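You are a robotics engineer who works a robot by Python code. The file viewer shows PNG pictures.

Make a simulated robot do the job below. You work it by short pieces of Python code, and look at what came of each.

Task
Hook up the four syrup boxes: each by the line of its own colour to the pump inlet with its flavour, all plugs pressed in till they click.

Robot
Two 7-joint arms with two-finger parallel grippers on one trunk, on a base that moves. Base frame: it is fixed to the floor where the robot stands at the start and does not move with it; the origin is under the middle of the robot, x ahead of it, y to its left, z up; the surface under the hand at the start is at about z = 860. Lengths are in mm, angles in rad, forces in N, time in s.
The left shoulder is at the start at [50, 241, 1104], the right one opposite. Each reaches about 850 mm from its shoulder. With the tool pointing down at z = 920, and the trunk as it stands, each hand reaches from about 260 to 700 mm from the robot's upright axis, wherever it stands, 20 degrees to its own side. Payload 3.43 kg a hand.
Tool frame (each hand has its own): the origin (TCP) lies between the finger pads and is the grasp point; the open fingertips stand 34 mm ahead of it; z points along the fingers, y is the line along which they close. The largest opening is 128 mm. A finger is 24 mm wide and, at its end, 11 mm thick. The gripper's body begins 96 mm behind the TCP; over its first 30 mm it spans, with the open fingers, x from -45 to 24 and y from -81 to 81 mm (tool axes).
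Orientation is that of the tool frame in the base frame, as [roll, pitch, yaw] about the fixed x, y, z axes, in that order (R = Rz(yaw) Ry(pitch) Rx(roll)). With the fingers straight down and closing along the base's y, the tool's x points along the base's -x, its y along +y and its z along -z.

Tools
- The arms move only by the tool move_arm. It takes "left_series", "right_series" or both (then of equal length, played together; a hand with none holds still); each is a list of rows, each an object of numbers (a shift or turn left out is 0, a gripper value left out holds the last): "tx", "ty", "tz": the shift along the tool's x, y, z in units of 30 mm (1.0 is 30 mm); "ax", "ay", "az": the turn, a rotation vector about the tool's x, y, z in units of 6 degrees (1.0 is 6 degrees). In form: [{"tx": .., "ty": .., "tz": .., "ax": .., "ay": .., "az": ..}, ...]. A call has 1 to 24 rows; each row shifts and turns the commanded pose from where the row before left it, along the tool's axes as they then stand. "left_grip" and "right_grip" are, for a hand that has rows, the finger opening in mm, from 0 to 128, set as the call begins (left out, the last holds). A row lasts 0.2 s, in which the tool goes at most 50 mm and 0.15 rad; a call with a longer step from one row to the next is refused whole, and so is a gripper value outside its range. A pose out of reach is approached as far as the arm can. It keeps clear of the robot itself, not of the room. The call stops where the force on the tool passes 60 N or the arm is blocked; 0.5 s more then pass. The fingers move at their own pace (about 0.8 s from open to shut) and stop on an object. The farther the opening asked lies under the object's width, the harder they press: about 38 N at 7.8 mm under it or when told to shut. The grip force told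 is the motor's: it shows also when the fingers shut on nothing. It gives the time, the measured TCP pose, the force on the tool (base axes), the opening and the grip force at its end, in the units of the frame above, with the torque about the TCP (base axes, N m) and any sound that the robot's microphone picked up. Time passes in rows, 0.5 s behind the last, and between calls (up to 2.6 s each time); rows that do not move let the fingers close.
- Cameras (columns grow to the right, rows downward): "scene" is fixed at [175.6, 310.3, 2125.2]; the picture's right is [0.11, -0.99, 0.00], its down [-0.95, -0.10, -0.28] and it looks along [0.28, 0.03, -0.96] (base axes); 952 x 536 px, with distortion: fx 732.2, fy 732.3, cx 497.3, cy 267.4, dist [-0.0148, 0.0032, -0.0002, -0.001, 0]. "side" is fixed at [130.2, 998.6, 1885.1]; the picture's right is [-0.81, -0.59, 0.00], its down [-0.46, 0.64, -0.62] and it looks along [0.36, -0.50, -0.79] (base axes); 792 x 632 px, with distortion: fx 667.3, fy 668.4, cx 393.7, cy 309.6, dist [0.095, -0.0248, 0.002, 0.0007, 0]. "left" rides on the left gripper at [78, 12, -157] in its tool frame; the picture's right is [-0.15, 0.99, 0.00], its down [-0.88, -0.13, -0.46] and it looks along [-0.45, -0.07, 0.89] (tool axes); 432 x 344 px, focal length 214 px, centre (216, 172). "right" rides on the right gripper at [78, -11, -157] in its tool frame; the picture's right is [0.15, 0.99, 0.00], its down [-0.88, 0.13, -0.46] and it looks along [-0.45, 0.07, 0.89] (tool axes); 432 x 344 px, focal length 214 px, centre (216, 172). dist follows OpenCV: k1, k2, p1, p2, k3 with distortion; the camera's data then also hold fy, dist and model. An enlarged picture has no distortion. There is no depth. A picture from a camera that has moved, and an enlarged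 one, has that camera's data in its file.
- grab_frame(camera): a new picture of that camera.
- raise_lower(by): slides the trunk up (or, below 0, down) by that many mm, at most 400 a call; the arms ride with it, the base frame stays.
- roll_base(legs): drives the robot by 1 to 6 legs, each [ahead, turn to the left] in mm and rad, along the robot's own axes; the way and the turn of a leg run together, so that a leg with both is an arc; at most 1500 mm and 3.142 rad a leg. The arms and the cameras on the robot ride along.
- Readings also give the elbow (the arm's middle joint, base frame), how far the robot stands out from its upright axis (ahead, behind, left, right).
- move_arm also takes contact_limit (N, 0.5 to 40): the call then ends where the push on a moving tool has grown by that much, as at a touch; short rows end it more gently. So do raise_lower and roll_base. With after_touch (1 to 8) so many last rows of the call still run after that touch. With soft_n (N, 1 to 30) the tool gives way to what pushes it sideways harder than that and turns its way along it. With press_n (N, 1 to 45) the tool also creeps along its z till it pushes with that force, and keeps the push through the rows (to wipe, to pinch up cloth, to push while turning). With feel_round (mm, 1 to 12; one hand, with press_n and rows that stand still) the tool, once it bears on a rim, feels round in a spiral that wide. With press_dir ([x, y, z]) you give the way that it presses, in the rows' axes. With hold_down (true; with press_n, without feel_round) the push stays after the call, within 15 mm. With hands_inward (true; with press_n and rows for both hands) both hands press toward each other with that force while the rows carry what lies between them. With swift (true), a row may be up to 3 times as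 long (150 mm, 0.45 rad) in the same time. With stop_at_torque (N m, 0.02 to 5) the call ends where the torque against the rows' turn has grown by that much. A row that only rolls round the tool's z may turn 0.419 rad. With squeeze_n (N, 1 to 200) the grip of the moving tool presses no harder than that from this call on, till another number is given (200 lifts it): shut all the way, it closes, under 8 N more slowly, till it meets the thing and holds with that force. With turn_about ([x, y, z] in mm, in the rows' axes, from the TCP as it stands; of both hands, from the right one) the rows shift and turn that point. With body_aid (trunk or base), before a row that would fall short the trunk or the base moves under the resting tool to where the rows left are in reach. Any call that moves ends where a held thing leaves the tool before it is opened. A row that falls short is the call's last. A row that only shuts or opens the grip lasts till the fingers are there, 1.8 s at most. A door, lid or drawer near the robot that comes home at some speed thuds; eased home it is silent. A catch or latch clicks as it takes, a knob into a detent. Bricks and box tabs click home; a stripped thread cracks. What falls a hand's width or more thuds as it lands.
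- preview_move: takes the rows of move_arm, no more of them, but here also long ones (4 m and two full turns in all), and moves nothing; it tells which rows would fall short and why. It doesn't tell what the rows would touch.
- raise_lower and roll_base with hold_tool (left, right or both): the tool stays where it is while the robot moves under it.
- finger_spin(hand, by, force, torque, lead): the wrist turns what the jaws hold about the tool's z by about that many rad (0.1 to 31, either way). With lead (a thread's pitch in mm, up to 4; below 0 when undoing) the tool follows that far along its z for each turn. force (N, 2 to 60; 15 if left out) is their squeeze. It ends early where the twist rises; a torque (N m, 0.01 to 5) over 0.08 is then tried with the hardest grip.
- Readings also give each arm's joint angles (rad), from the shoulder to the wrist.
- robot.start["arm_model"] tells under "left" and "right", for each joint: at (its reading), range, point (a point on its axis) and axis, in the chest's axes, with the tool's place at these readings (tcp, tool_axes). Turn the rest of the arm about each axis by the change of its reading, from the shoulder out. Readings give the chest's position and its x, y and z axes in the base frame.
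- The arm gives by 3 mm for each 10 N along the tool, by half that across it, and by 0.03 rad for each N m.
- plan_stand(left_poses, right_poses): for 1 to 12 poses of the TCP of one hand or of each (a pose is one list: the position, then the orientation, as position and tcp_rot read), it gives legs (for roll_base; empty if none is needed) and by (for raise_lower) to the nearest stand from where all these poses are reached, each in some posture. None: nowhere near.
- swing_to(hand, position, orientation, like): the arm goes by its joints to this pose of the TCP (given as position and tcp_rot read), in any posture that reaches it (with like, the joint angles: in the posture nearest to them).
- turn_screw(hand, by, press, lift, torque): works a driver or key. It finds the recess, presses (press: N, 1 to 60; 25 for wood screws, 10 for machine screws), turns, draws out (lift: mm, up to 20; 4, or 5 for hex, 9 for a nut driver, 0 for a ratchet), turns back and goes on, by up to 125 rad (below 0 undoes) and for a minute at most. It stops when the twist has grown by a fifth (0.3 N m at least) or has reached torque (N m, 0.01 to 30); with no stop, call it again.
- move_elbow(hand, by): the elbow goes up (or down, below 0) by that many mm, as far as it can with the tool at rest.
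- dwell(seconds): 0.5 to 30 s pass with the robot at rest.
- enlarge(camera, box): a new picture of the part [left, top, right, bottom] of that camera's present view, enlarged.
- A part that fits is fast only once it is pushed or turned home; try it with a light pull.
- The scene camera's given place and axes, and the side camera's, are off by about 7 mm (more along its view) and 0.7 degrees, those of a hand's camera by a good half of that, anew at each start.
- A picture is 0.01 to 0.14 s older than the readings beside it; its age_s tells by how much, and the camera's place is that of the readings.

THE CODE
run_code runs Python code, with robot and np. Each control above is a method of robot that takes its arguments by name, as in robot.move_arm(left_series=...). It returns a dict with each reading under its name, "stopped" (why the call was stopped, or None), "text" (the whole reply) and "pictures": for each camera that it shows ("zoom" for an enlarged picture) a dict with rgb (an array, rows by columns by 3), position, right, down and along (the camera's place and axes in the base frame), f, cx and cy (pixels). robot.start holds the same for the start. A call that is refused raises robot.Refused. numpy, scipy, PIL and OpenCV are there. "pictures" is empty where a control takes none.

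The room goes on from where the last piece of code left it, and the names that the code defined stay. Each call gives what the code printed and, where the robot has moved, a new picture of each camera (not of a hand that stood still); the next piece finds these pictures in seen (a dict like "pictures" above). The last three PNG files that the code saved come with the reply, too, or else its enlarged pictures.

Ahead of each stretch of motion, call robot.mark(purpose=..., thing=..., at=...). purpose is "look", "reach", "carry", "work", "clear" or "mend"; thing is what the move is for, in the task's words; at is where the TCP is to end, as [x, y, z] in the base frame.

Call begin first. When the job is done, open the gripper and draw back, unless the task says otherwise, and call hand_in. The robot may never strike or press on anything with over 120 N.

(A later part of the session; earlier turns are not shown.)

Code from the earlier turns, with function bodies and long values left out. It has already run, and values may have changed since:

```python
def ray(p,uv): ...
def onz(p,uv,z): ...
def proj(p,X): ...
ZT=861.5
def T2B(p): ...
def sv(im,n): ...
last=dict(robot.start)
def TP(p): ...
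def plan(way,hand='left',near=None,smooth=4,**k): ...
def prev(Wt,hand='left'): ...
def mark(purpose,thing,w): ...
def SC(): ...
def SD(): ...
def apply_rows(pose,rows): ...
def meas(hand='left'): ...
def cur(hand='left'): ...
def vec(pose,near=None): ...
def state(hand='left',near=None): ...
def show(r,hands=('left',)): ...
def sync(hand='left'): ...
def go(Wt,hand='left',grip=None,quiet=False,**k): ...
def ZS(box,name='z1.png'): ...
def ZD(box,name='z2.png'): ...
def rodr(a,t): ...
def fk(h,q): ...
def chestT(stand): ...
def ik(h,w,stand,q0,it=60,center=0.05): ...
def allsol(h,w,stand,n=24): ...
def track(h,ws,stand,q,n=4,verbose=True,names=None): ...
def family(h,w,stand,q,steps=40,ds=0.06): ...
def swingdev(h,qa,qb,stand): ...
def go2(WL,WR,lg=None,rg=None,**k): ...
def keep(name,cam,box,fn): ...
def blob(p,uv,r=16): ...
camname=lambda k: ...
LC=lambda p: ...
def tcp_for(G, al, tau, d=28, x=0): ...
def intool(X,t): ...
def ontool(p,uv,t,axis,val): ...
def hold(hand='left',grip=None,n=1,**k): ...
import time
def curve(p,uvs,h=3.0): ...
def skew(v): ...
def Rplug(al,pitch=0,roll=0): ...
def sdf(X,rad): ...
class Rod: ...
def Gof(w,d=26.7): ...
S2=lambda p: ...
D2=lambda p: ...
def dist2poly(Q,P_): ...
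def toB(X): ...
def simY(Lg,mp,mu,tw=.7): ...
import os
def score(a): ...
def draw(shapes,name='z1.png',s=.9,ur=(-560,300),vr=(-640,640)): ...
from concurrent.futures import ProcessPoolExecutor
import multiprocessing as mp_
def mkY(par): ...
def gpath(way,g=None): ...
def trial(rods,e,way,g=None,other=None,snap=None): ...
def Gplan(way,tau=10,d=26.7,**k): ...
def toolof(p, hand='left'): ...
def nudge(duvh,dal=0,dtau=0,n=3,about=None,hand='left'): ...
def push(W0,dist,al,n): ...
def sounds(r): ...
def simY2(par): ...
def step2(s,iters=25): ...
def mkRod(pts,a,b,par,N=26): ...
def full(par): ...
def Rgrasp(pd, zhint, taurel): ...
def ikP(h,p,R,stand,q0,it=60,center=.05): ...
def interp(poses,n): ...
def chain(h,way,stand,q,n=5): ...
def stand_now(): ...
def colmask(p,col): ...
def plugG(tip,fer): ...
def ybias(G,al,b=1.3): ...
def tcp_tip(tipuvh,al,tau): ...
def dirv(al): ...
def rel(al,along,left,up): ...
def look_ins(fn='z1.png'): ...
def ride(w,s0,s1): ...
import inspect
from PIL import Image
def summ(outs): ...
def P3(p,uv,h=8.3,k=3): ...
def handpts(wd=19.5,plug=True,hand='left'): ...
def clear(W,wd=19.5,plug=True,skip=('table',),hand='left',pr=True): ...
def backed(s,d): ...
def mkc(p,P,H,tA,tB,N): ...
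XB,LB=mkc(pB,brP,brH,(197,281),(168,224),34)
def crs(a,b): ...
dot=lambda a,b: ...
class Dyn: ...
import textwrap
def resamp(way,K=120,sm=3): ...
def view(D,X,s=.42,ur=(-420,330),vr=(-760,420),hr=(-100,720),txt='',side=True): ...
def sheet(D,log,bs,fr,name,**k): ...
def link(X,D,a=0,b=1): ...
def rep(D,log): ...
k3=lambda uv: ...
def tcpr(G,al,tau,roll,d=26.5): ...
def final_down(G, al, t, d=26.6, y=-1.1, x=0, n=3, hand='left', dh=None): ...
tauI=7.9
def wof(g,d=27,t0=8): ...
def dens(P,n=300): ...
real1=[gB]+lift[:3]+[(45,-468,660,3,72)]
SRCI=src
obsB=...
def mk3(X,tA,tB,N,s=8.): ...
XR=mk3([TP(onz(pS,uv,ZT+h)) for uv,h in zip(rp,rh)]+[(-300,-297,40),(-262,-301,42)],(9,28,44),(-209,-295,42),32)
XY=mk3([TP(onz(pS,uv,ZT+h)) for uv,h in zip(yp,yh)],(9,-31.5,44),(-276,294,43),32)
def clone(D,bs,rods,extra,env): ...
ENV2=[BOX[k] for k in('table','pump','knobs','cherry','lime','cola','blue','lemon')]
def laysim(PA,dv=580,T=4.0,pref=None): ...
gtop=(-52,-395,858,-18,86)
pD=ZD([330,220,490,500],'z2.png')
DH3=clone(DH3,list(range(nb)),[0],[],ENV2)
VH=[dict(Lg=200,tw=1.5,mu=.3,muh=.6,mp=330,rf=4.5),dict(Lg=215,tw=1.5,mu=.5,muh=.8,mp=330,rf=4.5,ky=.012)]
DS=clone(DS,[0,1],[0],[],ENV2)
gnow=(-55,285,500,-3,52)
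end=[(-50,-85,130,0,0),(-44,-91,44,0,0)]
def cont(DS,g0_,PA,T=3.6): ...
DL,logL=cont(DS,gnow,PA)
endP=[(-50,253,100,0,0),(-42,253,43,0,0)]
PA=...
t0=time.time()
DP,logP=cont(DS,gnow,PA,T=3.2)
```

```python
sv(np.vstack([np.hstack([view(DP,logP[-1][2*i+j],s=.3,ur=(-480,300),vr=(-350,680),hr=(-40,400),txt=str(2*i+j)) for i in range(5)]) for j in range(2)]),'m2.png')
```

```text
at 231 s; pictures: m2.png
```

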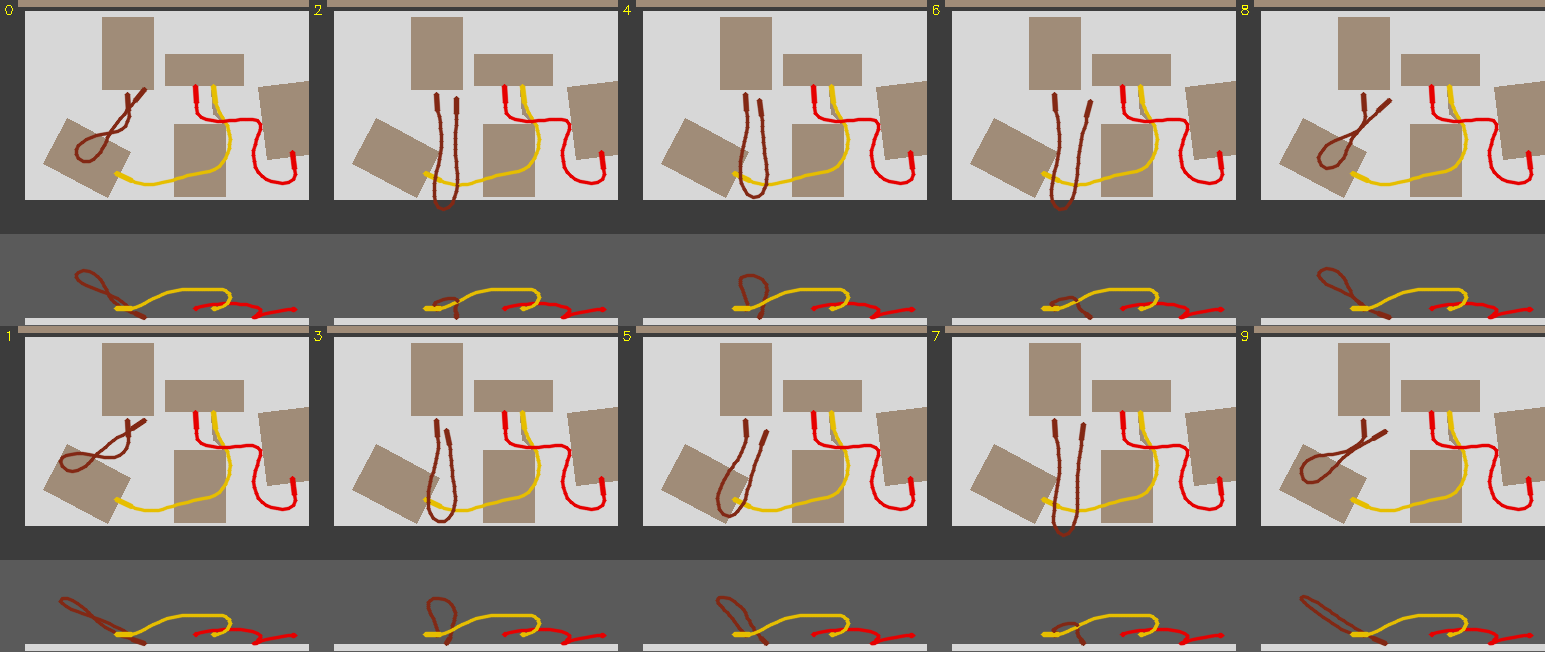

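```python
wa=[(-5,325,400,42,25),(-25,295,200,68,0)]; wb=[(-50,260,150,25,0),(-50,253,100,0,0),(-42,253,43,0,0)]
W=plan([wof(g) for g in wa],step=30,astep=6); print(len(W),prev(W)); clear(W)
q,_,_=track('left',list(W[::3])+[wof(g) for g in wb],stand_now(),np.array(last['left_joint angles']))
PA=[wa+wb,[(-5,325,400,42,25),(-25,295,190,80,0),(-55,250,140,35,0)]+wb[1:],[(-5,320,400,42,25),(-40,260,190,70,0),(-70,230,120,35,0),(-55,250,60,5,0),wb[-1]]]
t0=time.time(); DP,logP=cont(DS,gnow,PA,T=4.); print(time.time()-t0)
```

```text
18 left hand would fall short: row 5 (row 5: joint 2, 6 at its end (1 is at the shoulder); short by 12.0 mm and 0.105 rad; another posture of the arm reaches the last pose; with body_aid the robot looks for a place from which the rows are in reach)
{}
 [-77.  286.9 511.5  -2.   59.4] [-643.   360.   -88.2 1202. ] [1.12, 2.51, -0.13, 2.19, -1.63, 2.01, -1.94] err 0.0 mg 0.0 elbow [-223.  539.  467.]
 [-59.2 295.1 485.6  10.8  51.7] [-643.   360.   -88.2 1202. ] [1.0, 2.57, -0.26, 2.11, -1.58, 2.01, -1.76] err 4.0 mg 0.0 elbow [-234.  528.  496.]
 [-39.6 303.8 453.1  25.6  42.7] [-643.   360.   -88.2 1202. ] [0.89, 2.57, -0.41, 1.98, -1.51, 2.01, -1.57] err 8.5 mg 0.0 elbow [-231.  509.  517.]
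 [-24.8 308.6 408.2  39.9  33. ] [-643.   360.   -88.2 1202. ] [0.84, 2.53, -0.56, 1.87, -1.42, 2.0, -1.37] err 0.0 mg 0.01 elbow [-220.  497.  519.]
 [-21.3 304.2 335.4  53.3  22. ] [-643.   360.   -88.2 1202. ] [0.89, 2.49, -0.77, 1.85, -1.32, 1.89, -1.13] err 0.0 mg 0.08 elbow [-206.  498.  501.]
 [-25.2 294.3 249.6  65.   10.9] [-643.   360.   -88.2 1202. ] [1.06, 2.43, -1.03, 1.9, -1.3, 1.74, -0.91] err 0.0 mg 0.13 elbow [-192.  515.  459.]
 [-53.4 258.4 176.7  25.    8. ] [-643.   360.   -88.2 1202. ] [1.26, 2.4, -1.24, 2.12, -1.46, 1.57, -1.41] err 0.0 mg 0.17 elbow [-183.  528.  412.]
 [-53.8 253.  126.7   0.    8. ] [-643.   360.   -88.2 1202. ] [1.31, 2.41, -1.43, 2.17, -1.57, 1.39, -1.82] err 0.0 mg 0.15 elbow [-186.  534.  399.]
 [-45.8 253.   69.7   0.    8. ] [-643.   360.   -88.2 1202. ] [1.12, 2.35, -1.58, 2.13, -1.62, 1.1, -1.78] err 0.0 mg 0.21 elbow [-173.  509.  429.]
0 Bf [-62. 149.  10. -11. -12.] mid [[-170, 238, 47], [-292, 258, 58], [-399, 235, 88], [-301, 182, 82]]
1 Bf [-51. 175.  11.  -2. -14.] mid [[-171, 240, 45], [-295, 247, 52], [-396, 212, 89], [-291, 173, 87]]
2 Bf [-65. 143.  10. -12. -12.] mid [[-170, 238, 47], [-292, 259, 58], [-400, 238, 88], [-303, 183, 82]]
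3 Bf [-51. 163.  11.  -5. -14.] mid [[-171, 240, 45], [-295, 247, 52], [-396, 212, 90], [-291, 172, 87]]
4 Bf [-63. 144.  11. -10. -15.] mid [[-171, 240, 45], [-295, 247, 53], [-401, 220, 86], [-300, 173, 89]]
5 Bf [-58. 170.  11.  -3. -15.] mid [[-171, 240, 45], [-295, 247, 52], [-400, 217, 87], [-297, 173, 89]]
62.729976654052734
at 231 s; pictures: scene, side
```

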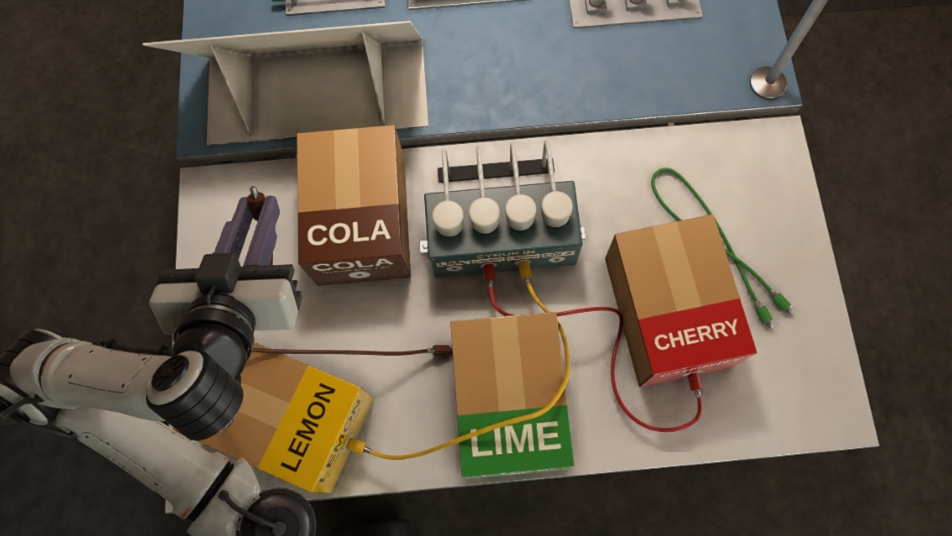

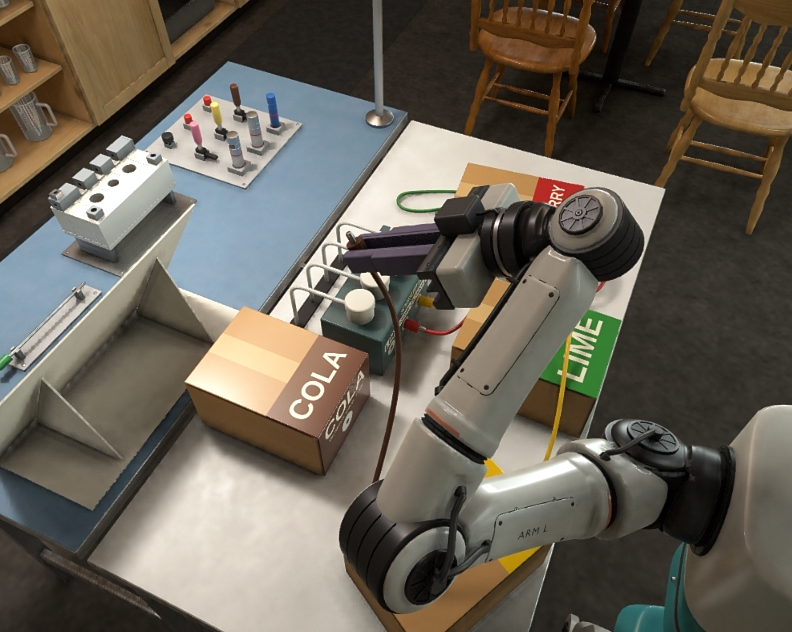

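```python
wa=[(-20,305,410,18,36),(-15,305,300,55,12),(-28,292,195,72,0)]
W=plan([wof(g) for g in wa],step=30,astep=6); pv=prev(W); print(len(W),pv); clear(W)
if 'every row' in pv:
    mark('carry','brown line plug to the COLA box',tcp_tip((13,253,42),0,tauI))
    r=go(W)
```

```text
18 every row is in reach
{}
left meas [-29.4 288.2 221.2  71.8   7.8   0.4] aim [-29.2 288.4 221.7  72.    8.    0. ] F [-0.3 -0.4  0.5] T [0.01, 0.02, -0.02] w 17.3 gf 38.1 q [1.13, 2.4, -1.13, 1.91, -1.31, 1.69, -0.77]
t 235.6 stopped None {} base [-138.9, 574.2, -1.336] chest [-135.5, 576.6, 1202.6]
at 236 s; pictures: scene, left, side
```

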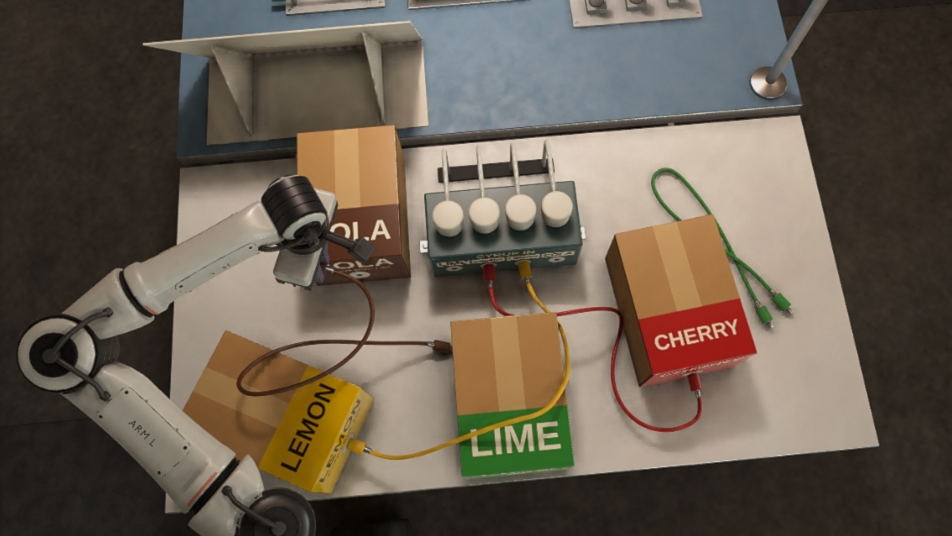

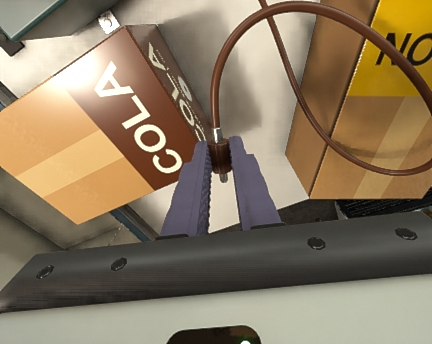

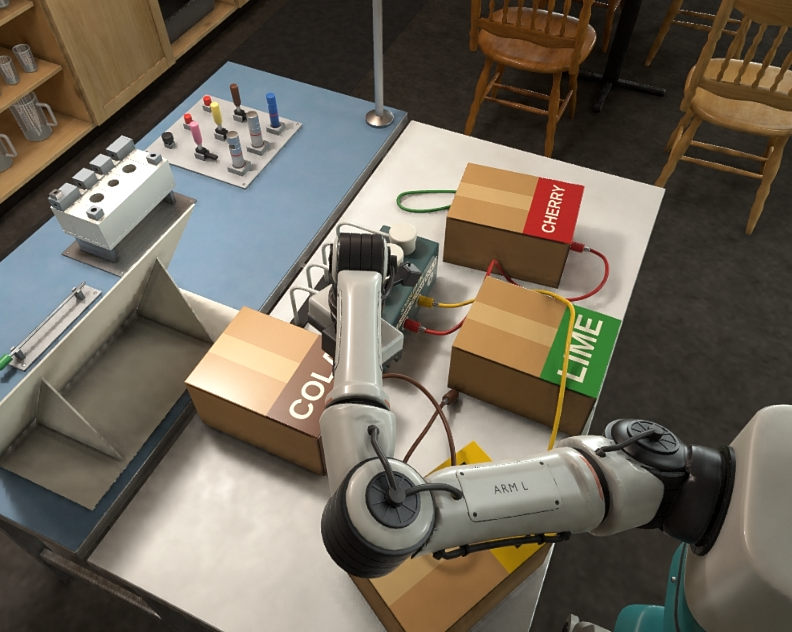

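```python
pS=ZS([220,265,480,410],'z1.png'); pH=LC(robot.grab_frame(camera='left')['pictures']['left'])
src=textwrap.dedent(inspect.getsource(Dyn.step)); SRCS=src.replace("0*nn,s.mu[b[m]]))","0*nn,np.where(s.plug[j[m]],s.mup[b[m]],s.mu[b[m]])))"); ns={}; exec(SRCS,globals(),ns); Dyn.step=ns['step']
SRCI=SRCI.replace("s.mu=g('mu',.5);","s.mu=g('mu',.5); s.mup=g('mup',.3);"); ns={}; exec(SRCI,globals(),ns); Dyn.__init__=ns['__init__']
S_=SC(); hB=dens([(217,128),(216,90),(220,55),(236,25),(262,10),(300,6),(340,18),(385,43),(415,75),(431,105)]); hB2=dens([(263,0),(280,50),(300,100),(325,140),(355,163),(395,174),(431,167)])
obs=[]
for uvs,hb in(([(350,279),(366,292),(372,312),(366,337),(348,360),(320,378),(290,389)],hB),([(340,342),(300,343),(272,351),(250,365)],hB2)):
    for uv in uvs:
        o,d=ray(S_,uv); X=o+d*((ZT+np.arange(0,300,1.)-o[2])/d[2])[:,None]; px=proj(pH,X); dd=np.linalg.norm(px[:,None]-hb[None],axis=2).min(1); j=dd.argmin(); print(uv,np.round(TP(X[j])),round(dd[j],1)); obs.append(TP(X[j]))
scB=dens([(335,275),(350,279),(366,292),(372,312),(366,337),(348,360),(320,378),(290,389),(262,394),(245,393),(239,382),(250,365),(272,351),(300,343),(340,342),(390,343),(430,345),(452,349)],60)
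VT=[(200,1.5,.9,1,33),(200,1.5,.9,.012,33),(200,1.5,1.,.008,33),(220,1.5,1.,.005,33),(180,1.5,1.,1,33),(200,.7,1.,1,45),(240,1,1.,.004,33),(200,1.5,.6,.008,33)]; nb=len(VT)
VH=[dict(Lg=a,tw=b,mu=c,muh=.8,mp=330,rf=4.5,ky=d,mup=.35) for a,b,c,d,_ in VT]
D2=clone(DS,[0]*nb,[0],[],ENV2); D2.pars=VH; D2=clone(D2,list(range(nb)),[0],[],ENV2); D2.k0[5,:12,0]+=np.radians(12)/12
D2.run(.4); D2.run(3.,{0:[resamp([gnow]+wa)]*nb}); D2.run(.5)
for b in range(nb):
    px=dens(proj(S_,T2B(D2.x[b]+[0,0,ZT]))); print(VT[b],round(np.linalg.norm(scB[:,None]-px[None],axis=2).min(1).mean(),1),np.round(D2.pose(D2.pB[0])[b]),np.round(D2.x[b,[6,12,18,24,30]]).astype(int).tolist())
```

```text
(350, 279) [-48. 244. 178.] 0.5
(366, 292) [-62. 226. 146.] 0.1
(372, 312) [-63. 237.  28.] 0.2
(366, 337) [-137.  227.  157.] 0.3
(348, 360) [-170.  256.  154.] 0.5
(320, 378) [-196.  296.  167.] 0.1
(290, 389) [-210.  338.  178.] 0.2
(340, 342) [-125.  281.   89.] 0.4
(300, 343) [-129.  337.  123.] 0.3
(272, 351) [-142.  376.  142.] 0.1
(250, 365) [-161.  410.  141.] 0.7
(200, 1.5, 0.9, 1, 33) 84.2 [-298.  109.    9.  175.   -4.] [[-27, -6, 35], [-59, 112, 47], [-13, 208, 59], [-53, 116, 56], [-171, 103, 24]]
(200, 1.5, 0.9, 0.012, 33) 78.7 [-287.  109.    9.  175.   -3.] [[-22, 4, 26], [-51, 123, 20], [-14, 226, 27], [-44, 131, 48], [-160, 103, 21]]
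(200, 1.5, 1.0, 0.008, 33) 63.3 [-135.  109.   18.  174.  -41.] [[-20, 8, 22], [-46, 129, 18], [-46, 249, 9], [-1, 205, 100], [-41, 114, 103]]
(220, 1.5, 1.0, 0.005, 33) 73.0 [-163.  109.   16.  175.  -35.] [[-12, -1, 16], [-31, 122, 10], [-24, 241, 15], [0, 182, 106], [-61, 108, 92]]
(180, 1.5, 1.0, 1, 33) 71.9 [-273.  110.    8.  174.   -2.] [[-34, 14, 38], [-60, 134, 31], [-21, 238, 27], [-33, 140, 47], [-146, 104, 20]]
(200, 0.7, 1.0, 1, 45) 83.8 [-289.  109.    9.  175.   -5.] [[-23, -6, 35], [-57, 111, 53], [-17, 210, 73], [-46, 116, 65], [-162, 103, 27]]
(240, 1, 1.0, 0.004, 33) 72.5 [-177.  110.   16. -172.  -34.] [[-5, 10, 15], [-17, 134, 8], [-12, 254, 15], [-3, 204, 113], [-74, 131, 87]]
(200, 1.5, 0.6, 0.008, 33) 69.2 [-202.  109.   13.  174.  -26.] [[-18, 8, 20], [-41, 130, 14], [-29, 247, 12], [-6, 172, 84], [-87, 102, 70]]
at 236 s; pictures: z1.png
```

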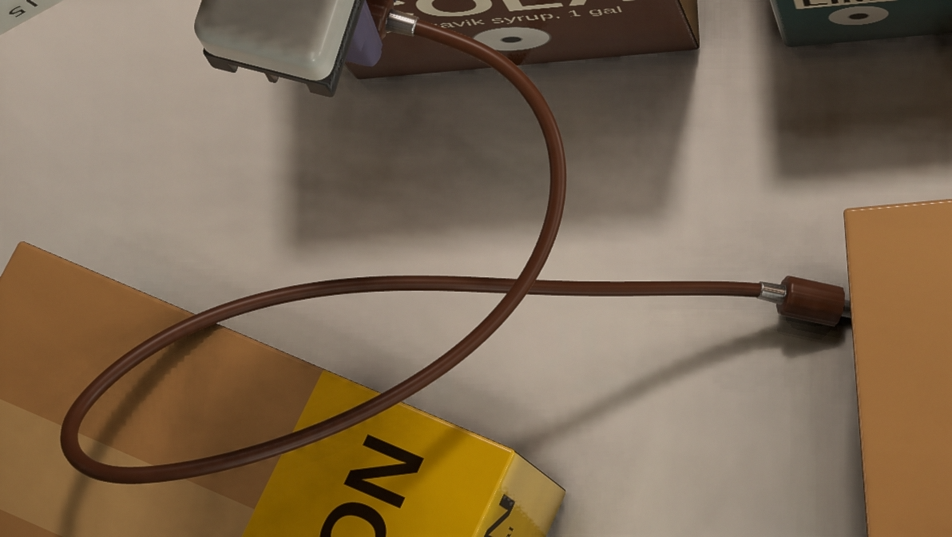

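```python
def pin(D,j=0): D.hold[j]=(D.x[:,j:j+2].copy(),D.R[:,j].copy())
D2=clone(DS,[0]*nb,[0],[],ENV2); D2.pars=VH; D2=clone(D2,list(range(nb)),[0],[],ENV2); D2.k0[5,:12,0]+=np.radians(12)/12; pin(D2)
D2.run(.4); D2.run(3.4,{0:[resamp([gnow]+wa)]*nb}); D2.run(.5)
for b in range(nb):
    px=dens(proj(S_,T2B(D2.x[b]+[0,0,ZT]))); print(VT[b],round(np.linalg.norm(scB[:,None]-px[None],axis=2).min(1).mean(),1),np.round(D2.pose(D2.pB[0])[b]),np.round(D2.x[b,[6,12,18,24,30]]).astype(int).tolist())
```

```text
(200, 1.5, 0.9, 1, 33) 55.7 [-22. 167.   8.  28.  -1.] [[-101, 199, 165], [-217, 193, 121], [-332, 173, 93], [-257, 104, 50], [-138, 118, 19]]
(200, 1.5, 0.9, 0.012, 33) 55.6 [-22. 167.   8.  28.  -1.] [[-101, 200, 165], [-217, 193, 121], [-332, 174, 93], [-257, 104, 50], [-138, 117, 19]]
(200, 1.5, 1.0, 0.008, 33) 42.0 [-25. 180.   8.   5.  -2.] [[-120, 231, 156], [-239, 251, 125], [-352, 241, 91], [-273, 177, 44], [-152, 172, 20]]
(220, 1.5, 1.0, 0.005, 33) 32.0 [-33. 193.  10. -12.  -8.] [[-118, 255, 150], [-233, 300, 135], [-349, 300, 123], [-274, 240, 67], [-156, 220, 32]]
(180, 1.5, 1.0, 1, 33) 35.3 [-77. 113.   9. -28.  -4.] [[-105, 209, 165], [-211, 260, 136], [-315, 313, 139], [-289, 231, 68], [-189, 172, 24]]
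(200, 0.7, 1.0, 1, 45) 48.0 [-13.  79.   8. -16.   3.] [[-102, 208, 155], [-205, 232, 91], [-310, 250, 36], [-251, 161, 3], [-135, 116, 3]]
(240, 1, 1.0, 0.004, 33) 39.4 [-25. 183.   8.   5.  -2.] [[-125, 245, 154], [-247, 259, 128], [-357, 238, 89], [-273, 181, 43], [-152, 177, 20]]
(200, 1.5, 0.6, 0.008, 33) 46.3 [-23. 171.   9.  22.   3.] [[-111, 224, 143], [-220, 236, 84], [-331, 233, 39], [-267, 146, 10], [-145, 135, 4]]
at 236 s; pictures: none, as the robot has not moved
```

```python
SRCI=SRCI.replace("s.mup=g('mup',.3);","s.mup=g('mup',.3); s.cr=g('cr',0); s.kf=g('kf',0); s.k00=s.k0.copy();"); ns={}; exec(SRCI,globals(),ns); Dyn.__init__=ns['__init__']
sb=textwrap.dedent(inspect.getsource(Dyn.broad)).replace("*.3)[...,None]","*.3+s.cr[:,None]*20*s.dt)[...,None]"); ns={}; exec(sb,globals(),ns); Dyn.broad=ns['broad']
obsH=np.array([(20,-330,452),(22,-349,416),(10,-377,378),(-10,-406,336),(-24,-427,296),(0,-485,112)],float)
obsL=np.array([(-141,103,3),(-140,145,26),(-142,363,132)],float); sideL=np.array([(340,150),(366,235),(370,330),(352,450),(320,585)],float)
obsN=np.array([(-48,244,178),(-137,227,157),(-170,256,154),(-196,296,167),(-210,338,178),(-125,281,89),(-129,337,123),(-142,376,142),(-161,410,141),(-135,146,26),(-141,103,3)],float)
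pDL=pD
def dcurve(O_,X): return np.linalg.norm(O_[:,None]-dens(X,200)[None],axis=2).min(1).mean()
def history(P):
    D=Dyn([XB],P,ENV2); D.dt=2.2e-4; n=len(P); E=[]
    D.run(.1); D.run(2.6,{0:[resamp(real1)]*n}); D.run(.2); E.append([dcurve(obsB,x) for x in D.x])
    D.run(.6,{0:[resamp([real1[-1],(15,-455,785,-13,81)])]*n}); D.run(1.); E.append([dcurve(obsH,x) for x in D.x])
    D.run(.7,{0:[resamp([(15,-455,785,-13,81),gtop])]*n}); D.run(.5); sh=np.array([-16,530,0]); D.x+=sh; pin(D); E.append([np.linalg.norm(x[-1]-(-97,91,150)) for x in D.x])
    D.run(3.,{0:[resamp([(-68,135,858,-18,86),(-58,320,830,-14,84),(-55,350,690,-8,73),gnow])]*n}); D.run(.3)
    E.append([dcurve(obsL,x) for x in D.x]); E.append([dcurve(sideL,proj(pDL,T2B(x+[0,0,ZT])))*.42 for x in D.x])
    D.run(2.4,{0:[resamp([gnow]+wa)]*n}); D.run(.3); E.append([dcurve(obsN,x) for x in D.x])
    return np.array(E).T,D
def rnd(rng): return dict(Lg=rng.uniform(160,300),tw=float(np.exp(rng.uniform(np.log(.1),np.log(2)))),ky=float(rng.choice([1,.012,.008,.005,.003,.002])),cr=float(rng.choice([0,0,.03,.1])),mu=rng.uniform(.5,1.3),mup=rng.uniform(.25,1.1),mp=rng.uniform(150,550),muh=.8)
rng=np.random.default_rng(1)
def job(P):
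    E,D=history(P); return P,E,D.x,D.R,D.k0,D.l
EX=ProcessPoolExecutor(2,mp_context=mp_.get_context('fork')) if hasattr(mp_,'get_context') else None; print(EX)
import threading,pickle
def bg(fn,arg,tag):
    pid=os.fork()
    if pid==0:
        try: pickle.dump(fn(arg),open(tag+'.tmp','wb')); os.rename(tag+'.tmp',tag+'.pk')
        finally: os._exit(0)
    return pid
def wait(tags,T=100):
    t0=time.time()
    while time.time()-t0<T and not all(os.path.exists(t+'.pk') for t in tags): time.sleep(1)
    ok=all(os.path.exists(t+'.pk') for t in tags); print('done' if ok else 'running'); return [pickle.load(open(t+'.pk','rb')) for t in tags] if ok else None
for i in range(2): bg(job,[rnd(rng) for _ in range(40)],f'fitA{i}')
RES=wait(['fitA0','fitA1'],90)
```

```text
<concurrent.futures.process.ProcessPoolExecutor object at 0x7fa10519d550>
running
at 236 s; pictures: none, as the robot has not moved
```

```python
RES=wait(['fitA0','fitA1'],110)
def best(RES,k=12,w=np.array([.3,1,.5,1,1,1.5])):
    A=[(float(E[i]@w/w.sum()),P[i],E[i],x[i],R[i],k0[i]) for P,E,x,R,k0,l in RES for i in range(len(P)) if np.isfinite(E[i]).all()]; A.sort(key=lambda a:a[0])
    for a in A[:k]: print(round(a[0],1),{k_:round(float(v),3) for k_,v in a[1].items()},np.round(a[2]))
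    return A
if RES: FIT=best(RES)
```

```text
running
at 236 s; pictures: none, as the robot has not moved
```

```python
RES=wait(['fitA0','fitA1'],115)
if RES: FIT=best(RES)
else: print([f for f in os.listdir('.') if f.startswith('fitA')])
```

```text
done
51.6 {'Lg': 200.293, 'tw': 1.79, 'ky': 0.008, 'cr': 0.0, 'mu': 1.071, 'mup': 1.07, 'mp': 455.106, 'muh': 0.8} [ 68.  40.  71. 101.   7.  46.]
54.0 {'Lg': 183.322, 'tw': 1.553, 'ky': 0.008, 'cr': 0.0, 'mu': 1.106, 'mup': 0.516, 'mp': 294.474, 'muh': 0.8} [ 54.  45.  74. 105.   7.  51.]
54.8 {'Lg': 256.787, 'tw': 0.171, 'ky': 0.005, 'cr': 0.0, 'mu': 0.505, 'mup': 0.473, 'mp': 318.476, 'muh': 0.8} [75. 88. 85. 69.  8. 41.]
55.6 {'Lg': 180.709, 'tw': 1.165, 'ky': 1.0, 'cr': 0.03, 'mu': 1.13, 'mup': 0.413, 'mp': 470.946, 'muh': 0.8} [ 58.  23.  52. 101.   5.  81.]
56.6 {'Lg': 206.162, 'tw': 1.061, 'ky': 1.0, 'cr': 0.0, 'mu': 0.863, 'mup': 0.364, 'mp': 311.245, 'muh': 0.8} [106.  17.  27.  86.  10.  95.]
59.1 {'Lg': 170.53, 'tw': 1.789, 'ky': 0.008, 'cr': 0.03, 'mu': 1.119, 'mup': 0.7, 'mp': 394.632, 'muh': 0.8} [ 61.  55.  83. 109.   9.  53.]
62.6 {'Lg': 231.655, 'tw': 1.724, 'ky': 1.0, 'cr': 0.0, 'mu': 1.259, 'mup': 0.515, 'mp': 319.331, 'muh': 0.8} [142.  24.  68.  78.   9.  96.]
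64.1 {'Lg': 188.547, 'tw': 0.288, 'ky': 0.002, 'cr': 0.03, 'mu': 0.842, 'mup': 0.354, 'mp': 536.331, 'muh': 0.8} [ 73.  75.  98. 106.  12.  50.]
65.1 {'Lg': 186.295, 'tw': 0.324, 'ky': 0.002, 'cr': 0.0, 'mu': 1.173, 'mup': 0.582, 'mp': 539.877, 'muh': 0.8} [ 73.  75.  99. 107.  12.  54.]
66.4 {'Lg': 188.168, 'tw': 1.931, 'ky': 0.003, 'cr': 0.1, 'mu': 0.788, 'mup': 0.795, 'mp': 302.393, 'muh': 0.8} [ 68.  72.  97. 119.  11.  54.]
67.7 {'Lg': 246.845, 'tw': 0.211, 'ky': 0.005, 'cr': 0.0, 'mu': 1.258, 'mup': 0.802, 'mp': 383.986, 'muh': 0.8} [ 72.  84.  72. 114.  14.  59.]
68.2 {'Lg': 190.131, 'tw': 0.679, 'ky': 0.002, 'cr': 0.1, 'mu': 1.271, 'mup': 0.378, 'mp': 342.885, 'muh': 0.8} [ 74.  76. 100. 124.  14.  50.]
at 236 s; pictures: none, as the robot has not moved
```

```python
sh_=inspect.getsource(history).replace("D.run(.1);","D.k0[:,:16,0]+=np.radians([p['phi'] for p in P])[:,None]/16; pin(D); D.run(.1);"); exec(sh_,globals())
def rnd(rng): return dict(Lg=rng.uniform(165,230),tw=float(np.exp(rng.uniform(np.log(.4),np.log(2.2)))),ky=float(rng.choice([1,1,.012,.008])),cr=float(rng.choice([0,0,.03])),mu=rng.uniform(.7,1.3),mup=rng.uniform(.25,1.),mp=rng.uniform(200,500),muh=.8,phi=rng.uniform(15,75))
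for i in range(2): bg(job,[rnd(rng) for _ in range(32)],f'fitB{i}')
RES=wait(['fitB0','fitB1'],115)
```

```text
running
at 236 s; pictures: none, as the robot has not moved
```

```python
RES=wait(['fitB0','fitB1'],118)
if RES: FIT=best(RES)
```

```text
done
42.4 {'Lg': 182.767, 'tw': 0.718, 'ky': 1.0, 'cr': 0.03, 'mu': 1.274, 'mup': 0.313, 'mp': 294.557, 'muh': 0.8, 'phi': 58.175} [80. 42. 41. 61. 13. 42.]
46.5 {'Lg': 227.791, 'tw': 2.172, 'ky': 0.008, 'cr': 0.0, 'mu': 1.196, 'mup': 0.951, 'mp': 470.583, 'muh': 0.8, 'phi': 57.896} [99. 43. 20. 80. 17. 44.]
46.8 {'Lg': 168.474, 'tw': 1.672, 'ky': 0.012, 'cr': 0.03, 'mu': 1.283, 'mup': 0.255, 'mp': 330.648, 'muh': 0.8, 'phi': 32.028} [40. 39. 53. 65. 12. 62.]
50.6 {'Lg': 208.915, 'tw': 1.364, 'ky': 0.008, 'cr': 0.0, 'mu': 1.173, 'mup': 0.626, 'mp': 267.781, 'muh': 0.8, 'phi': 20.661} [73. 31. 46. 75.  7. 74.]
51.8 {'Lg': 204.211, 'tw': 1.191, 'ky': 0.012, 'cr': 0.0, 'mu': 1.232, 'mup': 0.877, 'mp': 480.007, 'muh': 0.8, 'phi': 41.754} [65. 43. 46. 94. 13. 55.]
52.9 {'Lg': 183.56, 'tw': 1.13, 'ky': 0.008, 'cr': 0.03, 'mu': 0.831, 'mup': 0.7, 'mp': 358.982, 'muh': 0.8, 'phi': 41.692} [ 62.  45.  68. 102.  10.  48.]
52.9 {'Lg': 200.009, 'tw': 1.817, 'ky': 0.008, 'cr': 0.03, 'mu': 0.945, 'mup': 0.614, 'mp': 341.416, 'muh': 0.8, 'phi': 67.302} [46. 45. 36. 93. 15. 64.]
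52.9 {'Lg': 185.707, 'tw': 1.409, 'ky': 0.012, 'cr': 0.0, 'mu': 0.879, 'mup': 0.54, 'mp': 250.411, 'muh': 0.8, 'phi': 19.501} [63. 27. 28. 77. 11. 89.]
53.1 {'Lg': 198.791, 'tw': 1.926, 'ky': 0.008, 'cr': 0.03, 'mu': 0.771, 'mup': 0.412, 'mp': 316.153, 'muh': 0.8, 'phi': 67.857} [115.  38.  28.  90.  14.  61.]
53.3 {'Lg': 173.972, 'tw': 0.824, 'ky': 1.0, 'cr': 0.0, 'mu': 0.962, 'mup': 0.699, 'mp': 349.653, 'muh': 0.8, 'phi': 39.822} [59. 46. 48. 99. 13. 55.]
53.5 {'Lg': 180.601, 'tw': 0.705, 'ky': 0.012, 'cr': 0.0, 'mu': 1.299, 'mup': 0.475, 'mp': 340.557, 'muh': 0.8, 'phi': 52.647} [63. 25. 44. 89.  6. 82.]
54.7 {'Lg': 166.662, 'tw': 0.533, 'ky': 1.0, 'cr': 0.03, 'mu': 0.75, 'mup': 0.484, 'mp': 276.564, 'muh': 0.8, 'phi': 59.766} [68. 33. 41. 92. 11. 75.]
at 236 s; pictures: none, as the robot has not moved
```

```python
gN=(-28,292,195,72,0)
pts=[(-35.4,269,195),(-48,244,188),(-66,225,178)]+[TP(onz(S_,uv,ZT+h)) for uv,h in[((372,312),166),((366,337),158),((348,360),157),((320,378),166),((290,389),174),((262,394),173),((245,393),166),((239,382),157),((250,365),145),((272,351),135),((300,343),120),((340,342),90),((390,343),55),((429,345),26)]]
XN=mk3(pts,(-19,320,195),(-141,103,2),34,s=30.)
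def fromfit(A,idx,reps=1,extra=True):
    idx=list(idx)*reps; D=Dyn([XB]+([XR,XY] if extra else []),[A[i][1] for i in idx],ENV2); D.dt=2.2e-4; k=D.kap(); m=D.off[1]
    for b,i in enumerate(idx): D.x[b,:m]=A[i][3]; D.R[b,:m-1]=A[i][4]; D.k0[b,:m-2]=A[i][5]
    for r_ in range(1,len(D.off)-1):
        a,b_=D.off[r_],D.off[r_+1]; D.k0[:,a:b_-2]=k[:,a:b_-2]; pin(D,a); pin(D,b_-2)
    pin(D); return D
def attract(D,X,T=1.,k=2e-3,sl=None):
    sl=sl or slice(0,len(X))
    for i in range(int(T/D.dt)):
        if i%20==0: D.broad()
        D.v[:,sl]+=(np.clip(k*(X-D.x[:,sl]),-.05,.05)-1e-4*D.v[:,sl]*.5)/D.m[:,sl,None]*D.dt; D.step()
        for j,(X_,R_) in D.hold.items(): D.x[:,j:j+2]=X_; D.v[:,j:j+2]=0; D.R[:,j]=R_; D.w[:,j]=0
D3=fromfit(FIT,range(8),extra=False); attract(D3,XN,1.2); print([round(dcurve(XN,x)) for x in D3.x]); D3.run(1.); print([round(dcurve(XN,x)) for x in D3.x],np.round(D3.pose(D3.pB[0])).tolist())
```

```text
len 703
[5, 31, 10, 38, 29, 6, 34, 36]
[10, 42, 37, 56, 46, 19, 30, 71] [[-122.0, 125.0, 13.0, -99.0, -24.0], [-85.0, 155.0, 18.0, -43.0, -40.0], [-93.0, 143.0, 9.0, -91.0, -6.0], [-97.0, 135.0, 8.0, -24.0, -0.0], [-70.0, 177.0, 18.0, -32.0, -39.0], [-115.0, 136.0, 12.0, -98.0, -21.0], [-124.0, 125.0, 13.0, -82.0, -26.0], [-64.0, 113.0, 8.0, -18.0, -0.0]]
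at 236 s; pictures: none, as the robot has not moved
```

```python
idx=[0,5,2,6]; D3=fromfit(FIT,idx,extra=False); attract(D3,XN,1.2); D3.k0+=(D3.kap()-D3.k0)*np.array([0,0,.3,.3])[:,None,None]; attract(D3,XN,.3); D3.run(.4); print([round(dcurve(XN,x)) for x in D3.x])
NOW=[(0,D3.pars[b],0,D3.x[b].copy(),D3.R[b].copy(),D3.k0[b].copy()) for b in range(4)]
def job2(a):
    A,g0_,PA,T=a; nv=len(A); D=fromfit(A,range(nv),len(PA)); log=[]; D.run(T,{0:[resamp([g0_]+PA[b//nv]) for b in range(D.B)]},log,every=.2); D.run(.5,log=log); return D.x,D.R,D.k0,D.pose(D.pB[0]),log
endP=[(-42,253,43,0,0)]
PK=[[(-45,265,150,30,0),(-50,253,100,0,0)]+endP,[(-70,205,130,60,0),(-60,230,60,20,0)]+endP,[(-70,130,220,65,0),(-90,150,140,40,0),(-60,240,80,8,0)]+endP,
    [(40,400,260,30,10),(-10,340,180,-10,0),(-50,255,100,0,0)]+endP,[(-60,60,250,60,0),(-50,-85,140,15,0),(-44,-91,44,0,0)],[(-150,200,260,90,0),(-170,170,150,70,0),(-80,235,80,15,0)]+endP]
for i in range(2): bg(job2,(NOW,gN,PK[3*i:3*i+3],3.2),f'k{i}')
RK=wait(['k0','k1'],100)
```

```text
[9, 17, 25, 29]
done
at 236 s; pictures: none, as the robot has not moved
```

```python
RK=wait(['k0','k1'],100); DV=fromfit(NOW,[0]); DV.cols=[(130,40,20),(230,0,0),(230,190,0)]
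def grid(RK,nv,name,**k):
    Xs=np.concatenate([r_[0] for r_ in RK]); Ps=np.concatenate([r_[3] for r_ in RK]); n=len(Xs)//nv
    for i in range(n): print(i,np.round(Ps[i*nv:(i+1)*nv]).astype(int).tolist())
    sv(np.vstack([np.hstack([view(DV,Xs[i*nv+j],side=False,txt=f'{i}.{j}',**k) for j in range(nv)]) for i in range(n)]),name)
grid(RK,4,'m1.png',s=.38,ur=(-450,150),vr=(-250,600))
```

```text
done
0 [[-99, 204, 10, -77, -8], [-106, 155, 9, -103, 4], [-100, 154, 8, -87, 1], [-126, 144, 8, -102, 1]]
1 [[-109, 163, 11, -87, -16], [-101, 166, 8, -97, 0], [-101, 160, 8, -86, 0], [-122, 139, 9, -105, 6]]
2 [[-108, 120, 10, -90, -10], [-101, 127, 9, -90, -4], [-94, 147, 8, -83, 1], [-124, 137, 9, -102, 4]]
3 [[-97, 201, 11, -77, -13], [-109, 164, 11, -91, -13], [-99, 183, 8, -85, 0], [-127, 158, 12, -92, -22]]
4 [[-14, 93, 9, -7, 6], [-79, 110, 9, -52, 5], [-10, 15, 9, -37, 3], [-144, 117, 13, -42, -26]]
5 [[-111, 127, 9, -103, -4], [-102, 128, 9, -90, -5], [-93, 110, 8, -77, 0], [-118, 143, 10, -95, -12]]
at 236 s; pictures: m1.png
```

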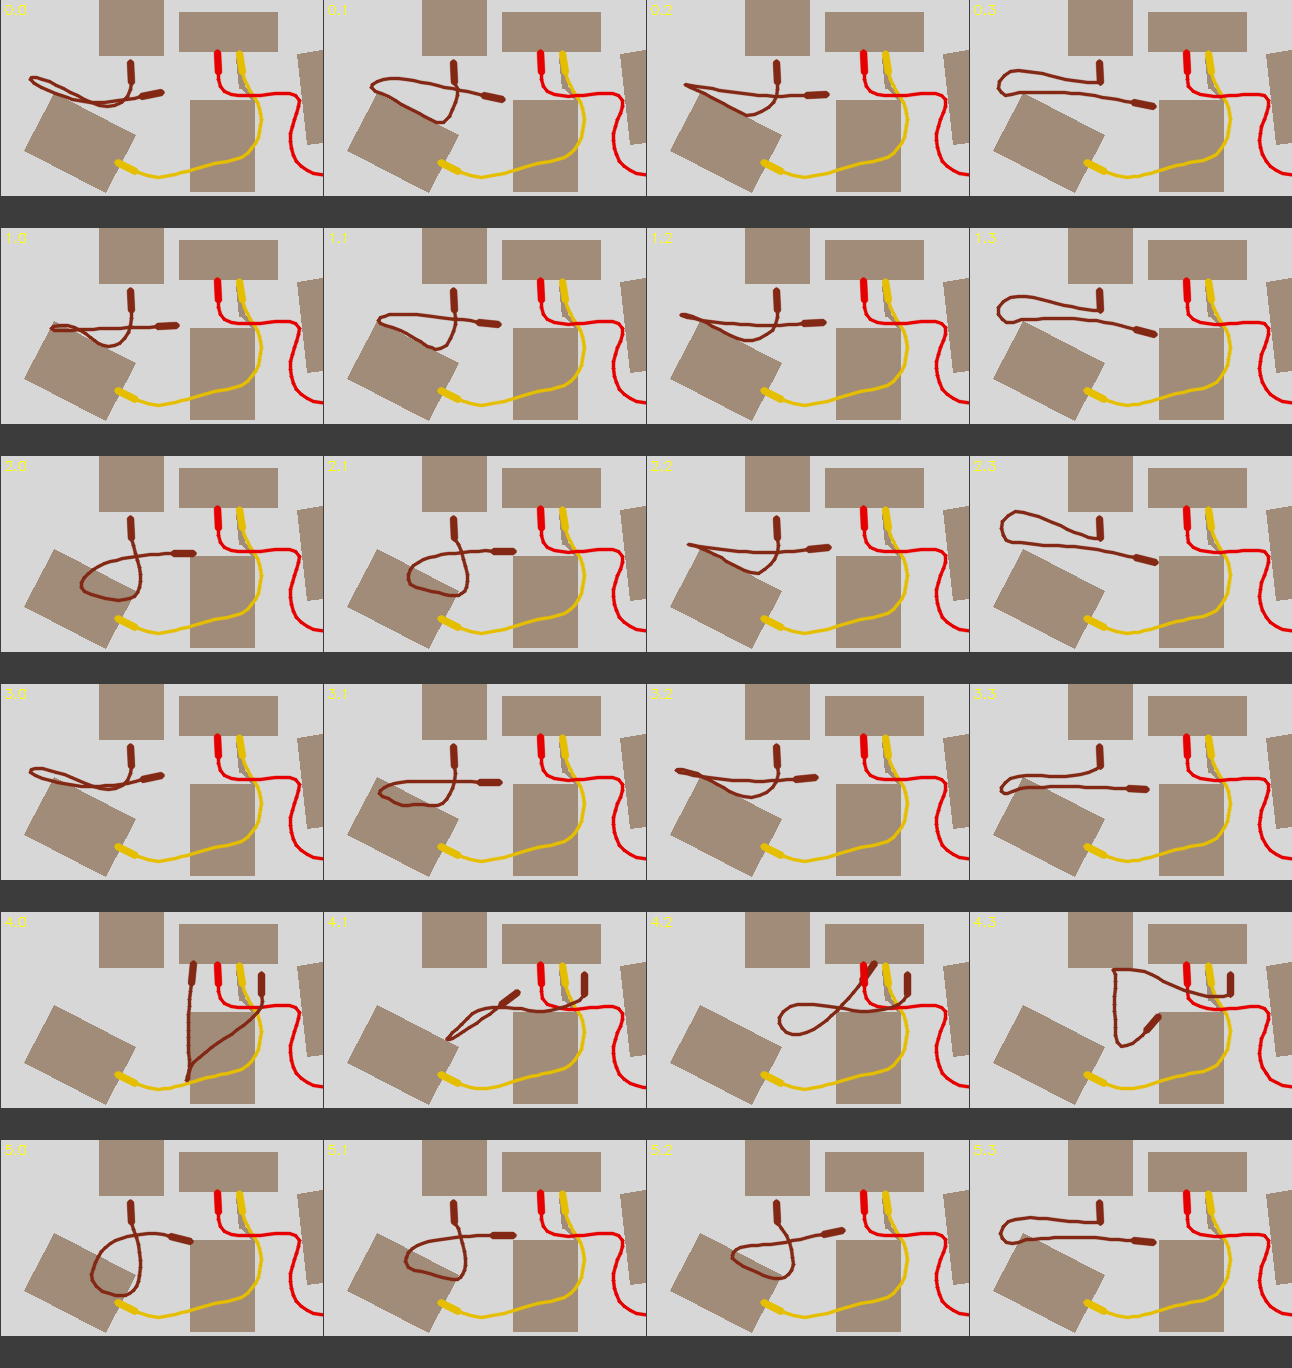

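```python
pre=tcp_tip((-10,253.5,42),0,tauI)
W=plan([wof((-47,267,152,30,0)),wof((-54,253,98,0,0)),pre],step=24,astep=6); pv=prev(W); print(len(W),pv); c=clear(W)
if 'every row' in pv and min(v[0] for v in c.values())>4:
    r=go(W)
    p=keep('a','left',[180,130,270,202],'z1.png'); Image.fromarray(p['rgb']).resize((1296,1032),Image.LANCZOS).save('z1.png')
    pf=keep('f','left',[130,120,330,230],'z2.png'); Image.fromarray(pf['rgb']).resize((pf['rgb'].shape[1]*3,pf['rgb'].shape[0]*3),Image.LANCZOS).save('z2.png')
```

```text
17 every row is in reach
{'cola': (11, 16.0, (-32, 0, 33))}
left meas [-44.  253.6  69.7  -0.1   8.   -0.1] aim [-44.6 254.7  68.7  -0.    7.9   0. ] F [ 1.1  0.4 -0.2] T [0.04, 0.02, -0.02] w 17.3 gf 38.4 q [1.32, 2.35, -1.64, 2.12, -1.69, 1.23, -1.8]
t 239.4 stopped None {} base [-138.9, 574.2, -1.336] chest [-136.6, 576.4, 1203.1]
at 240 s; pictures: scene, left, side, z1.png, z2.png
```

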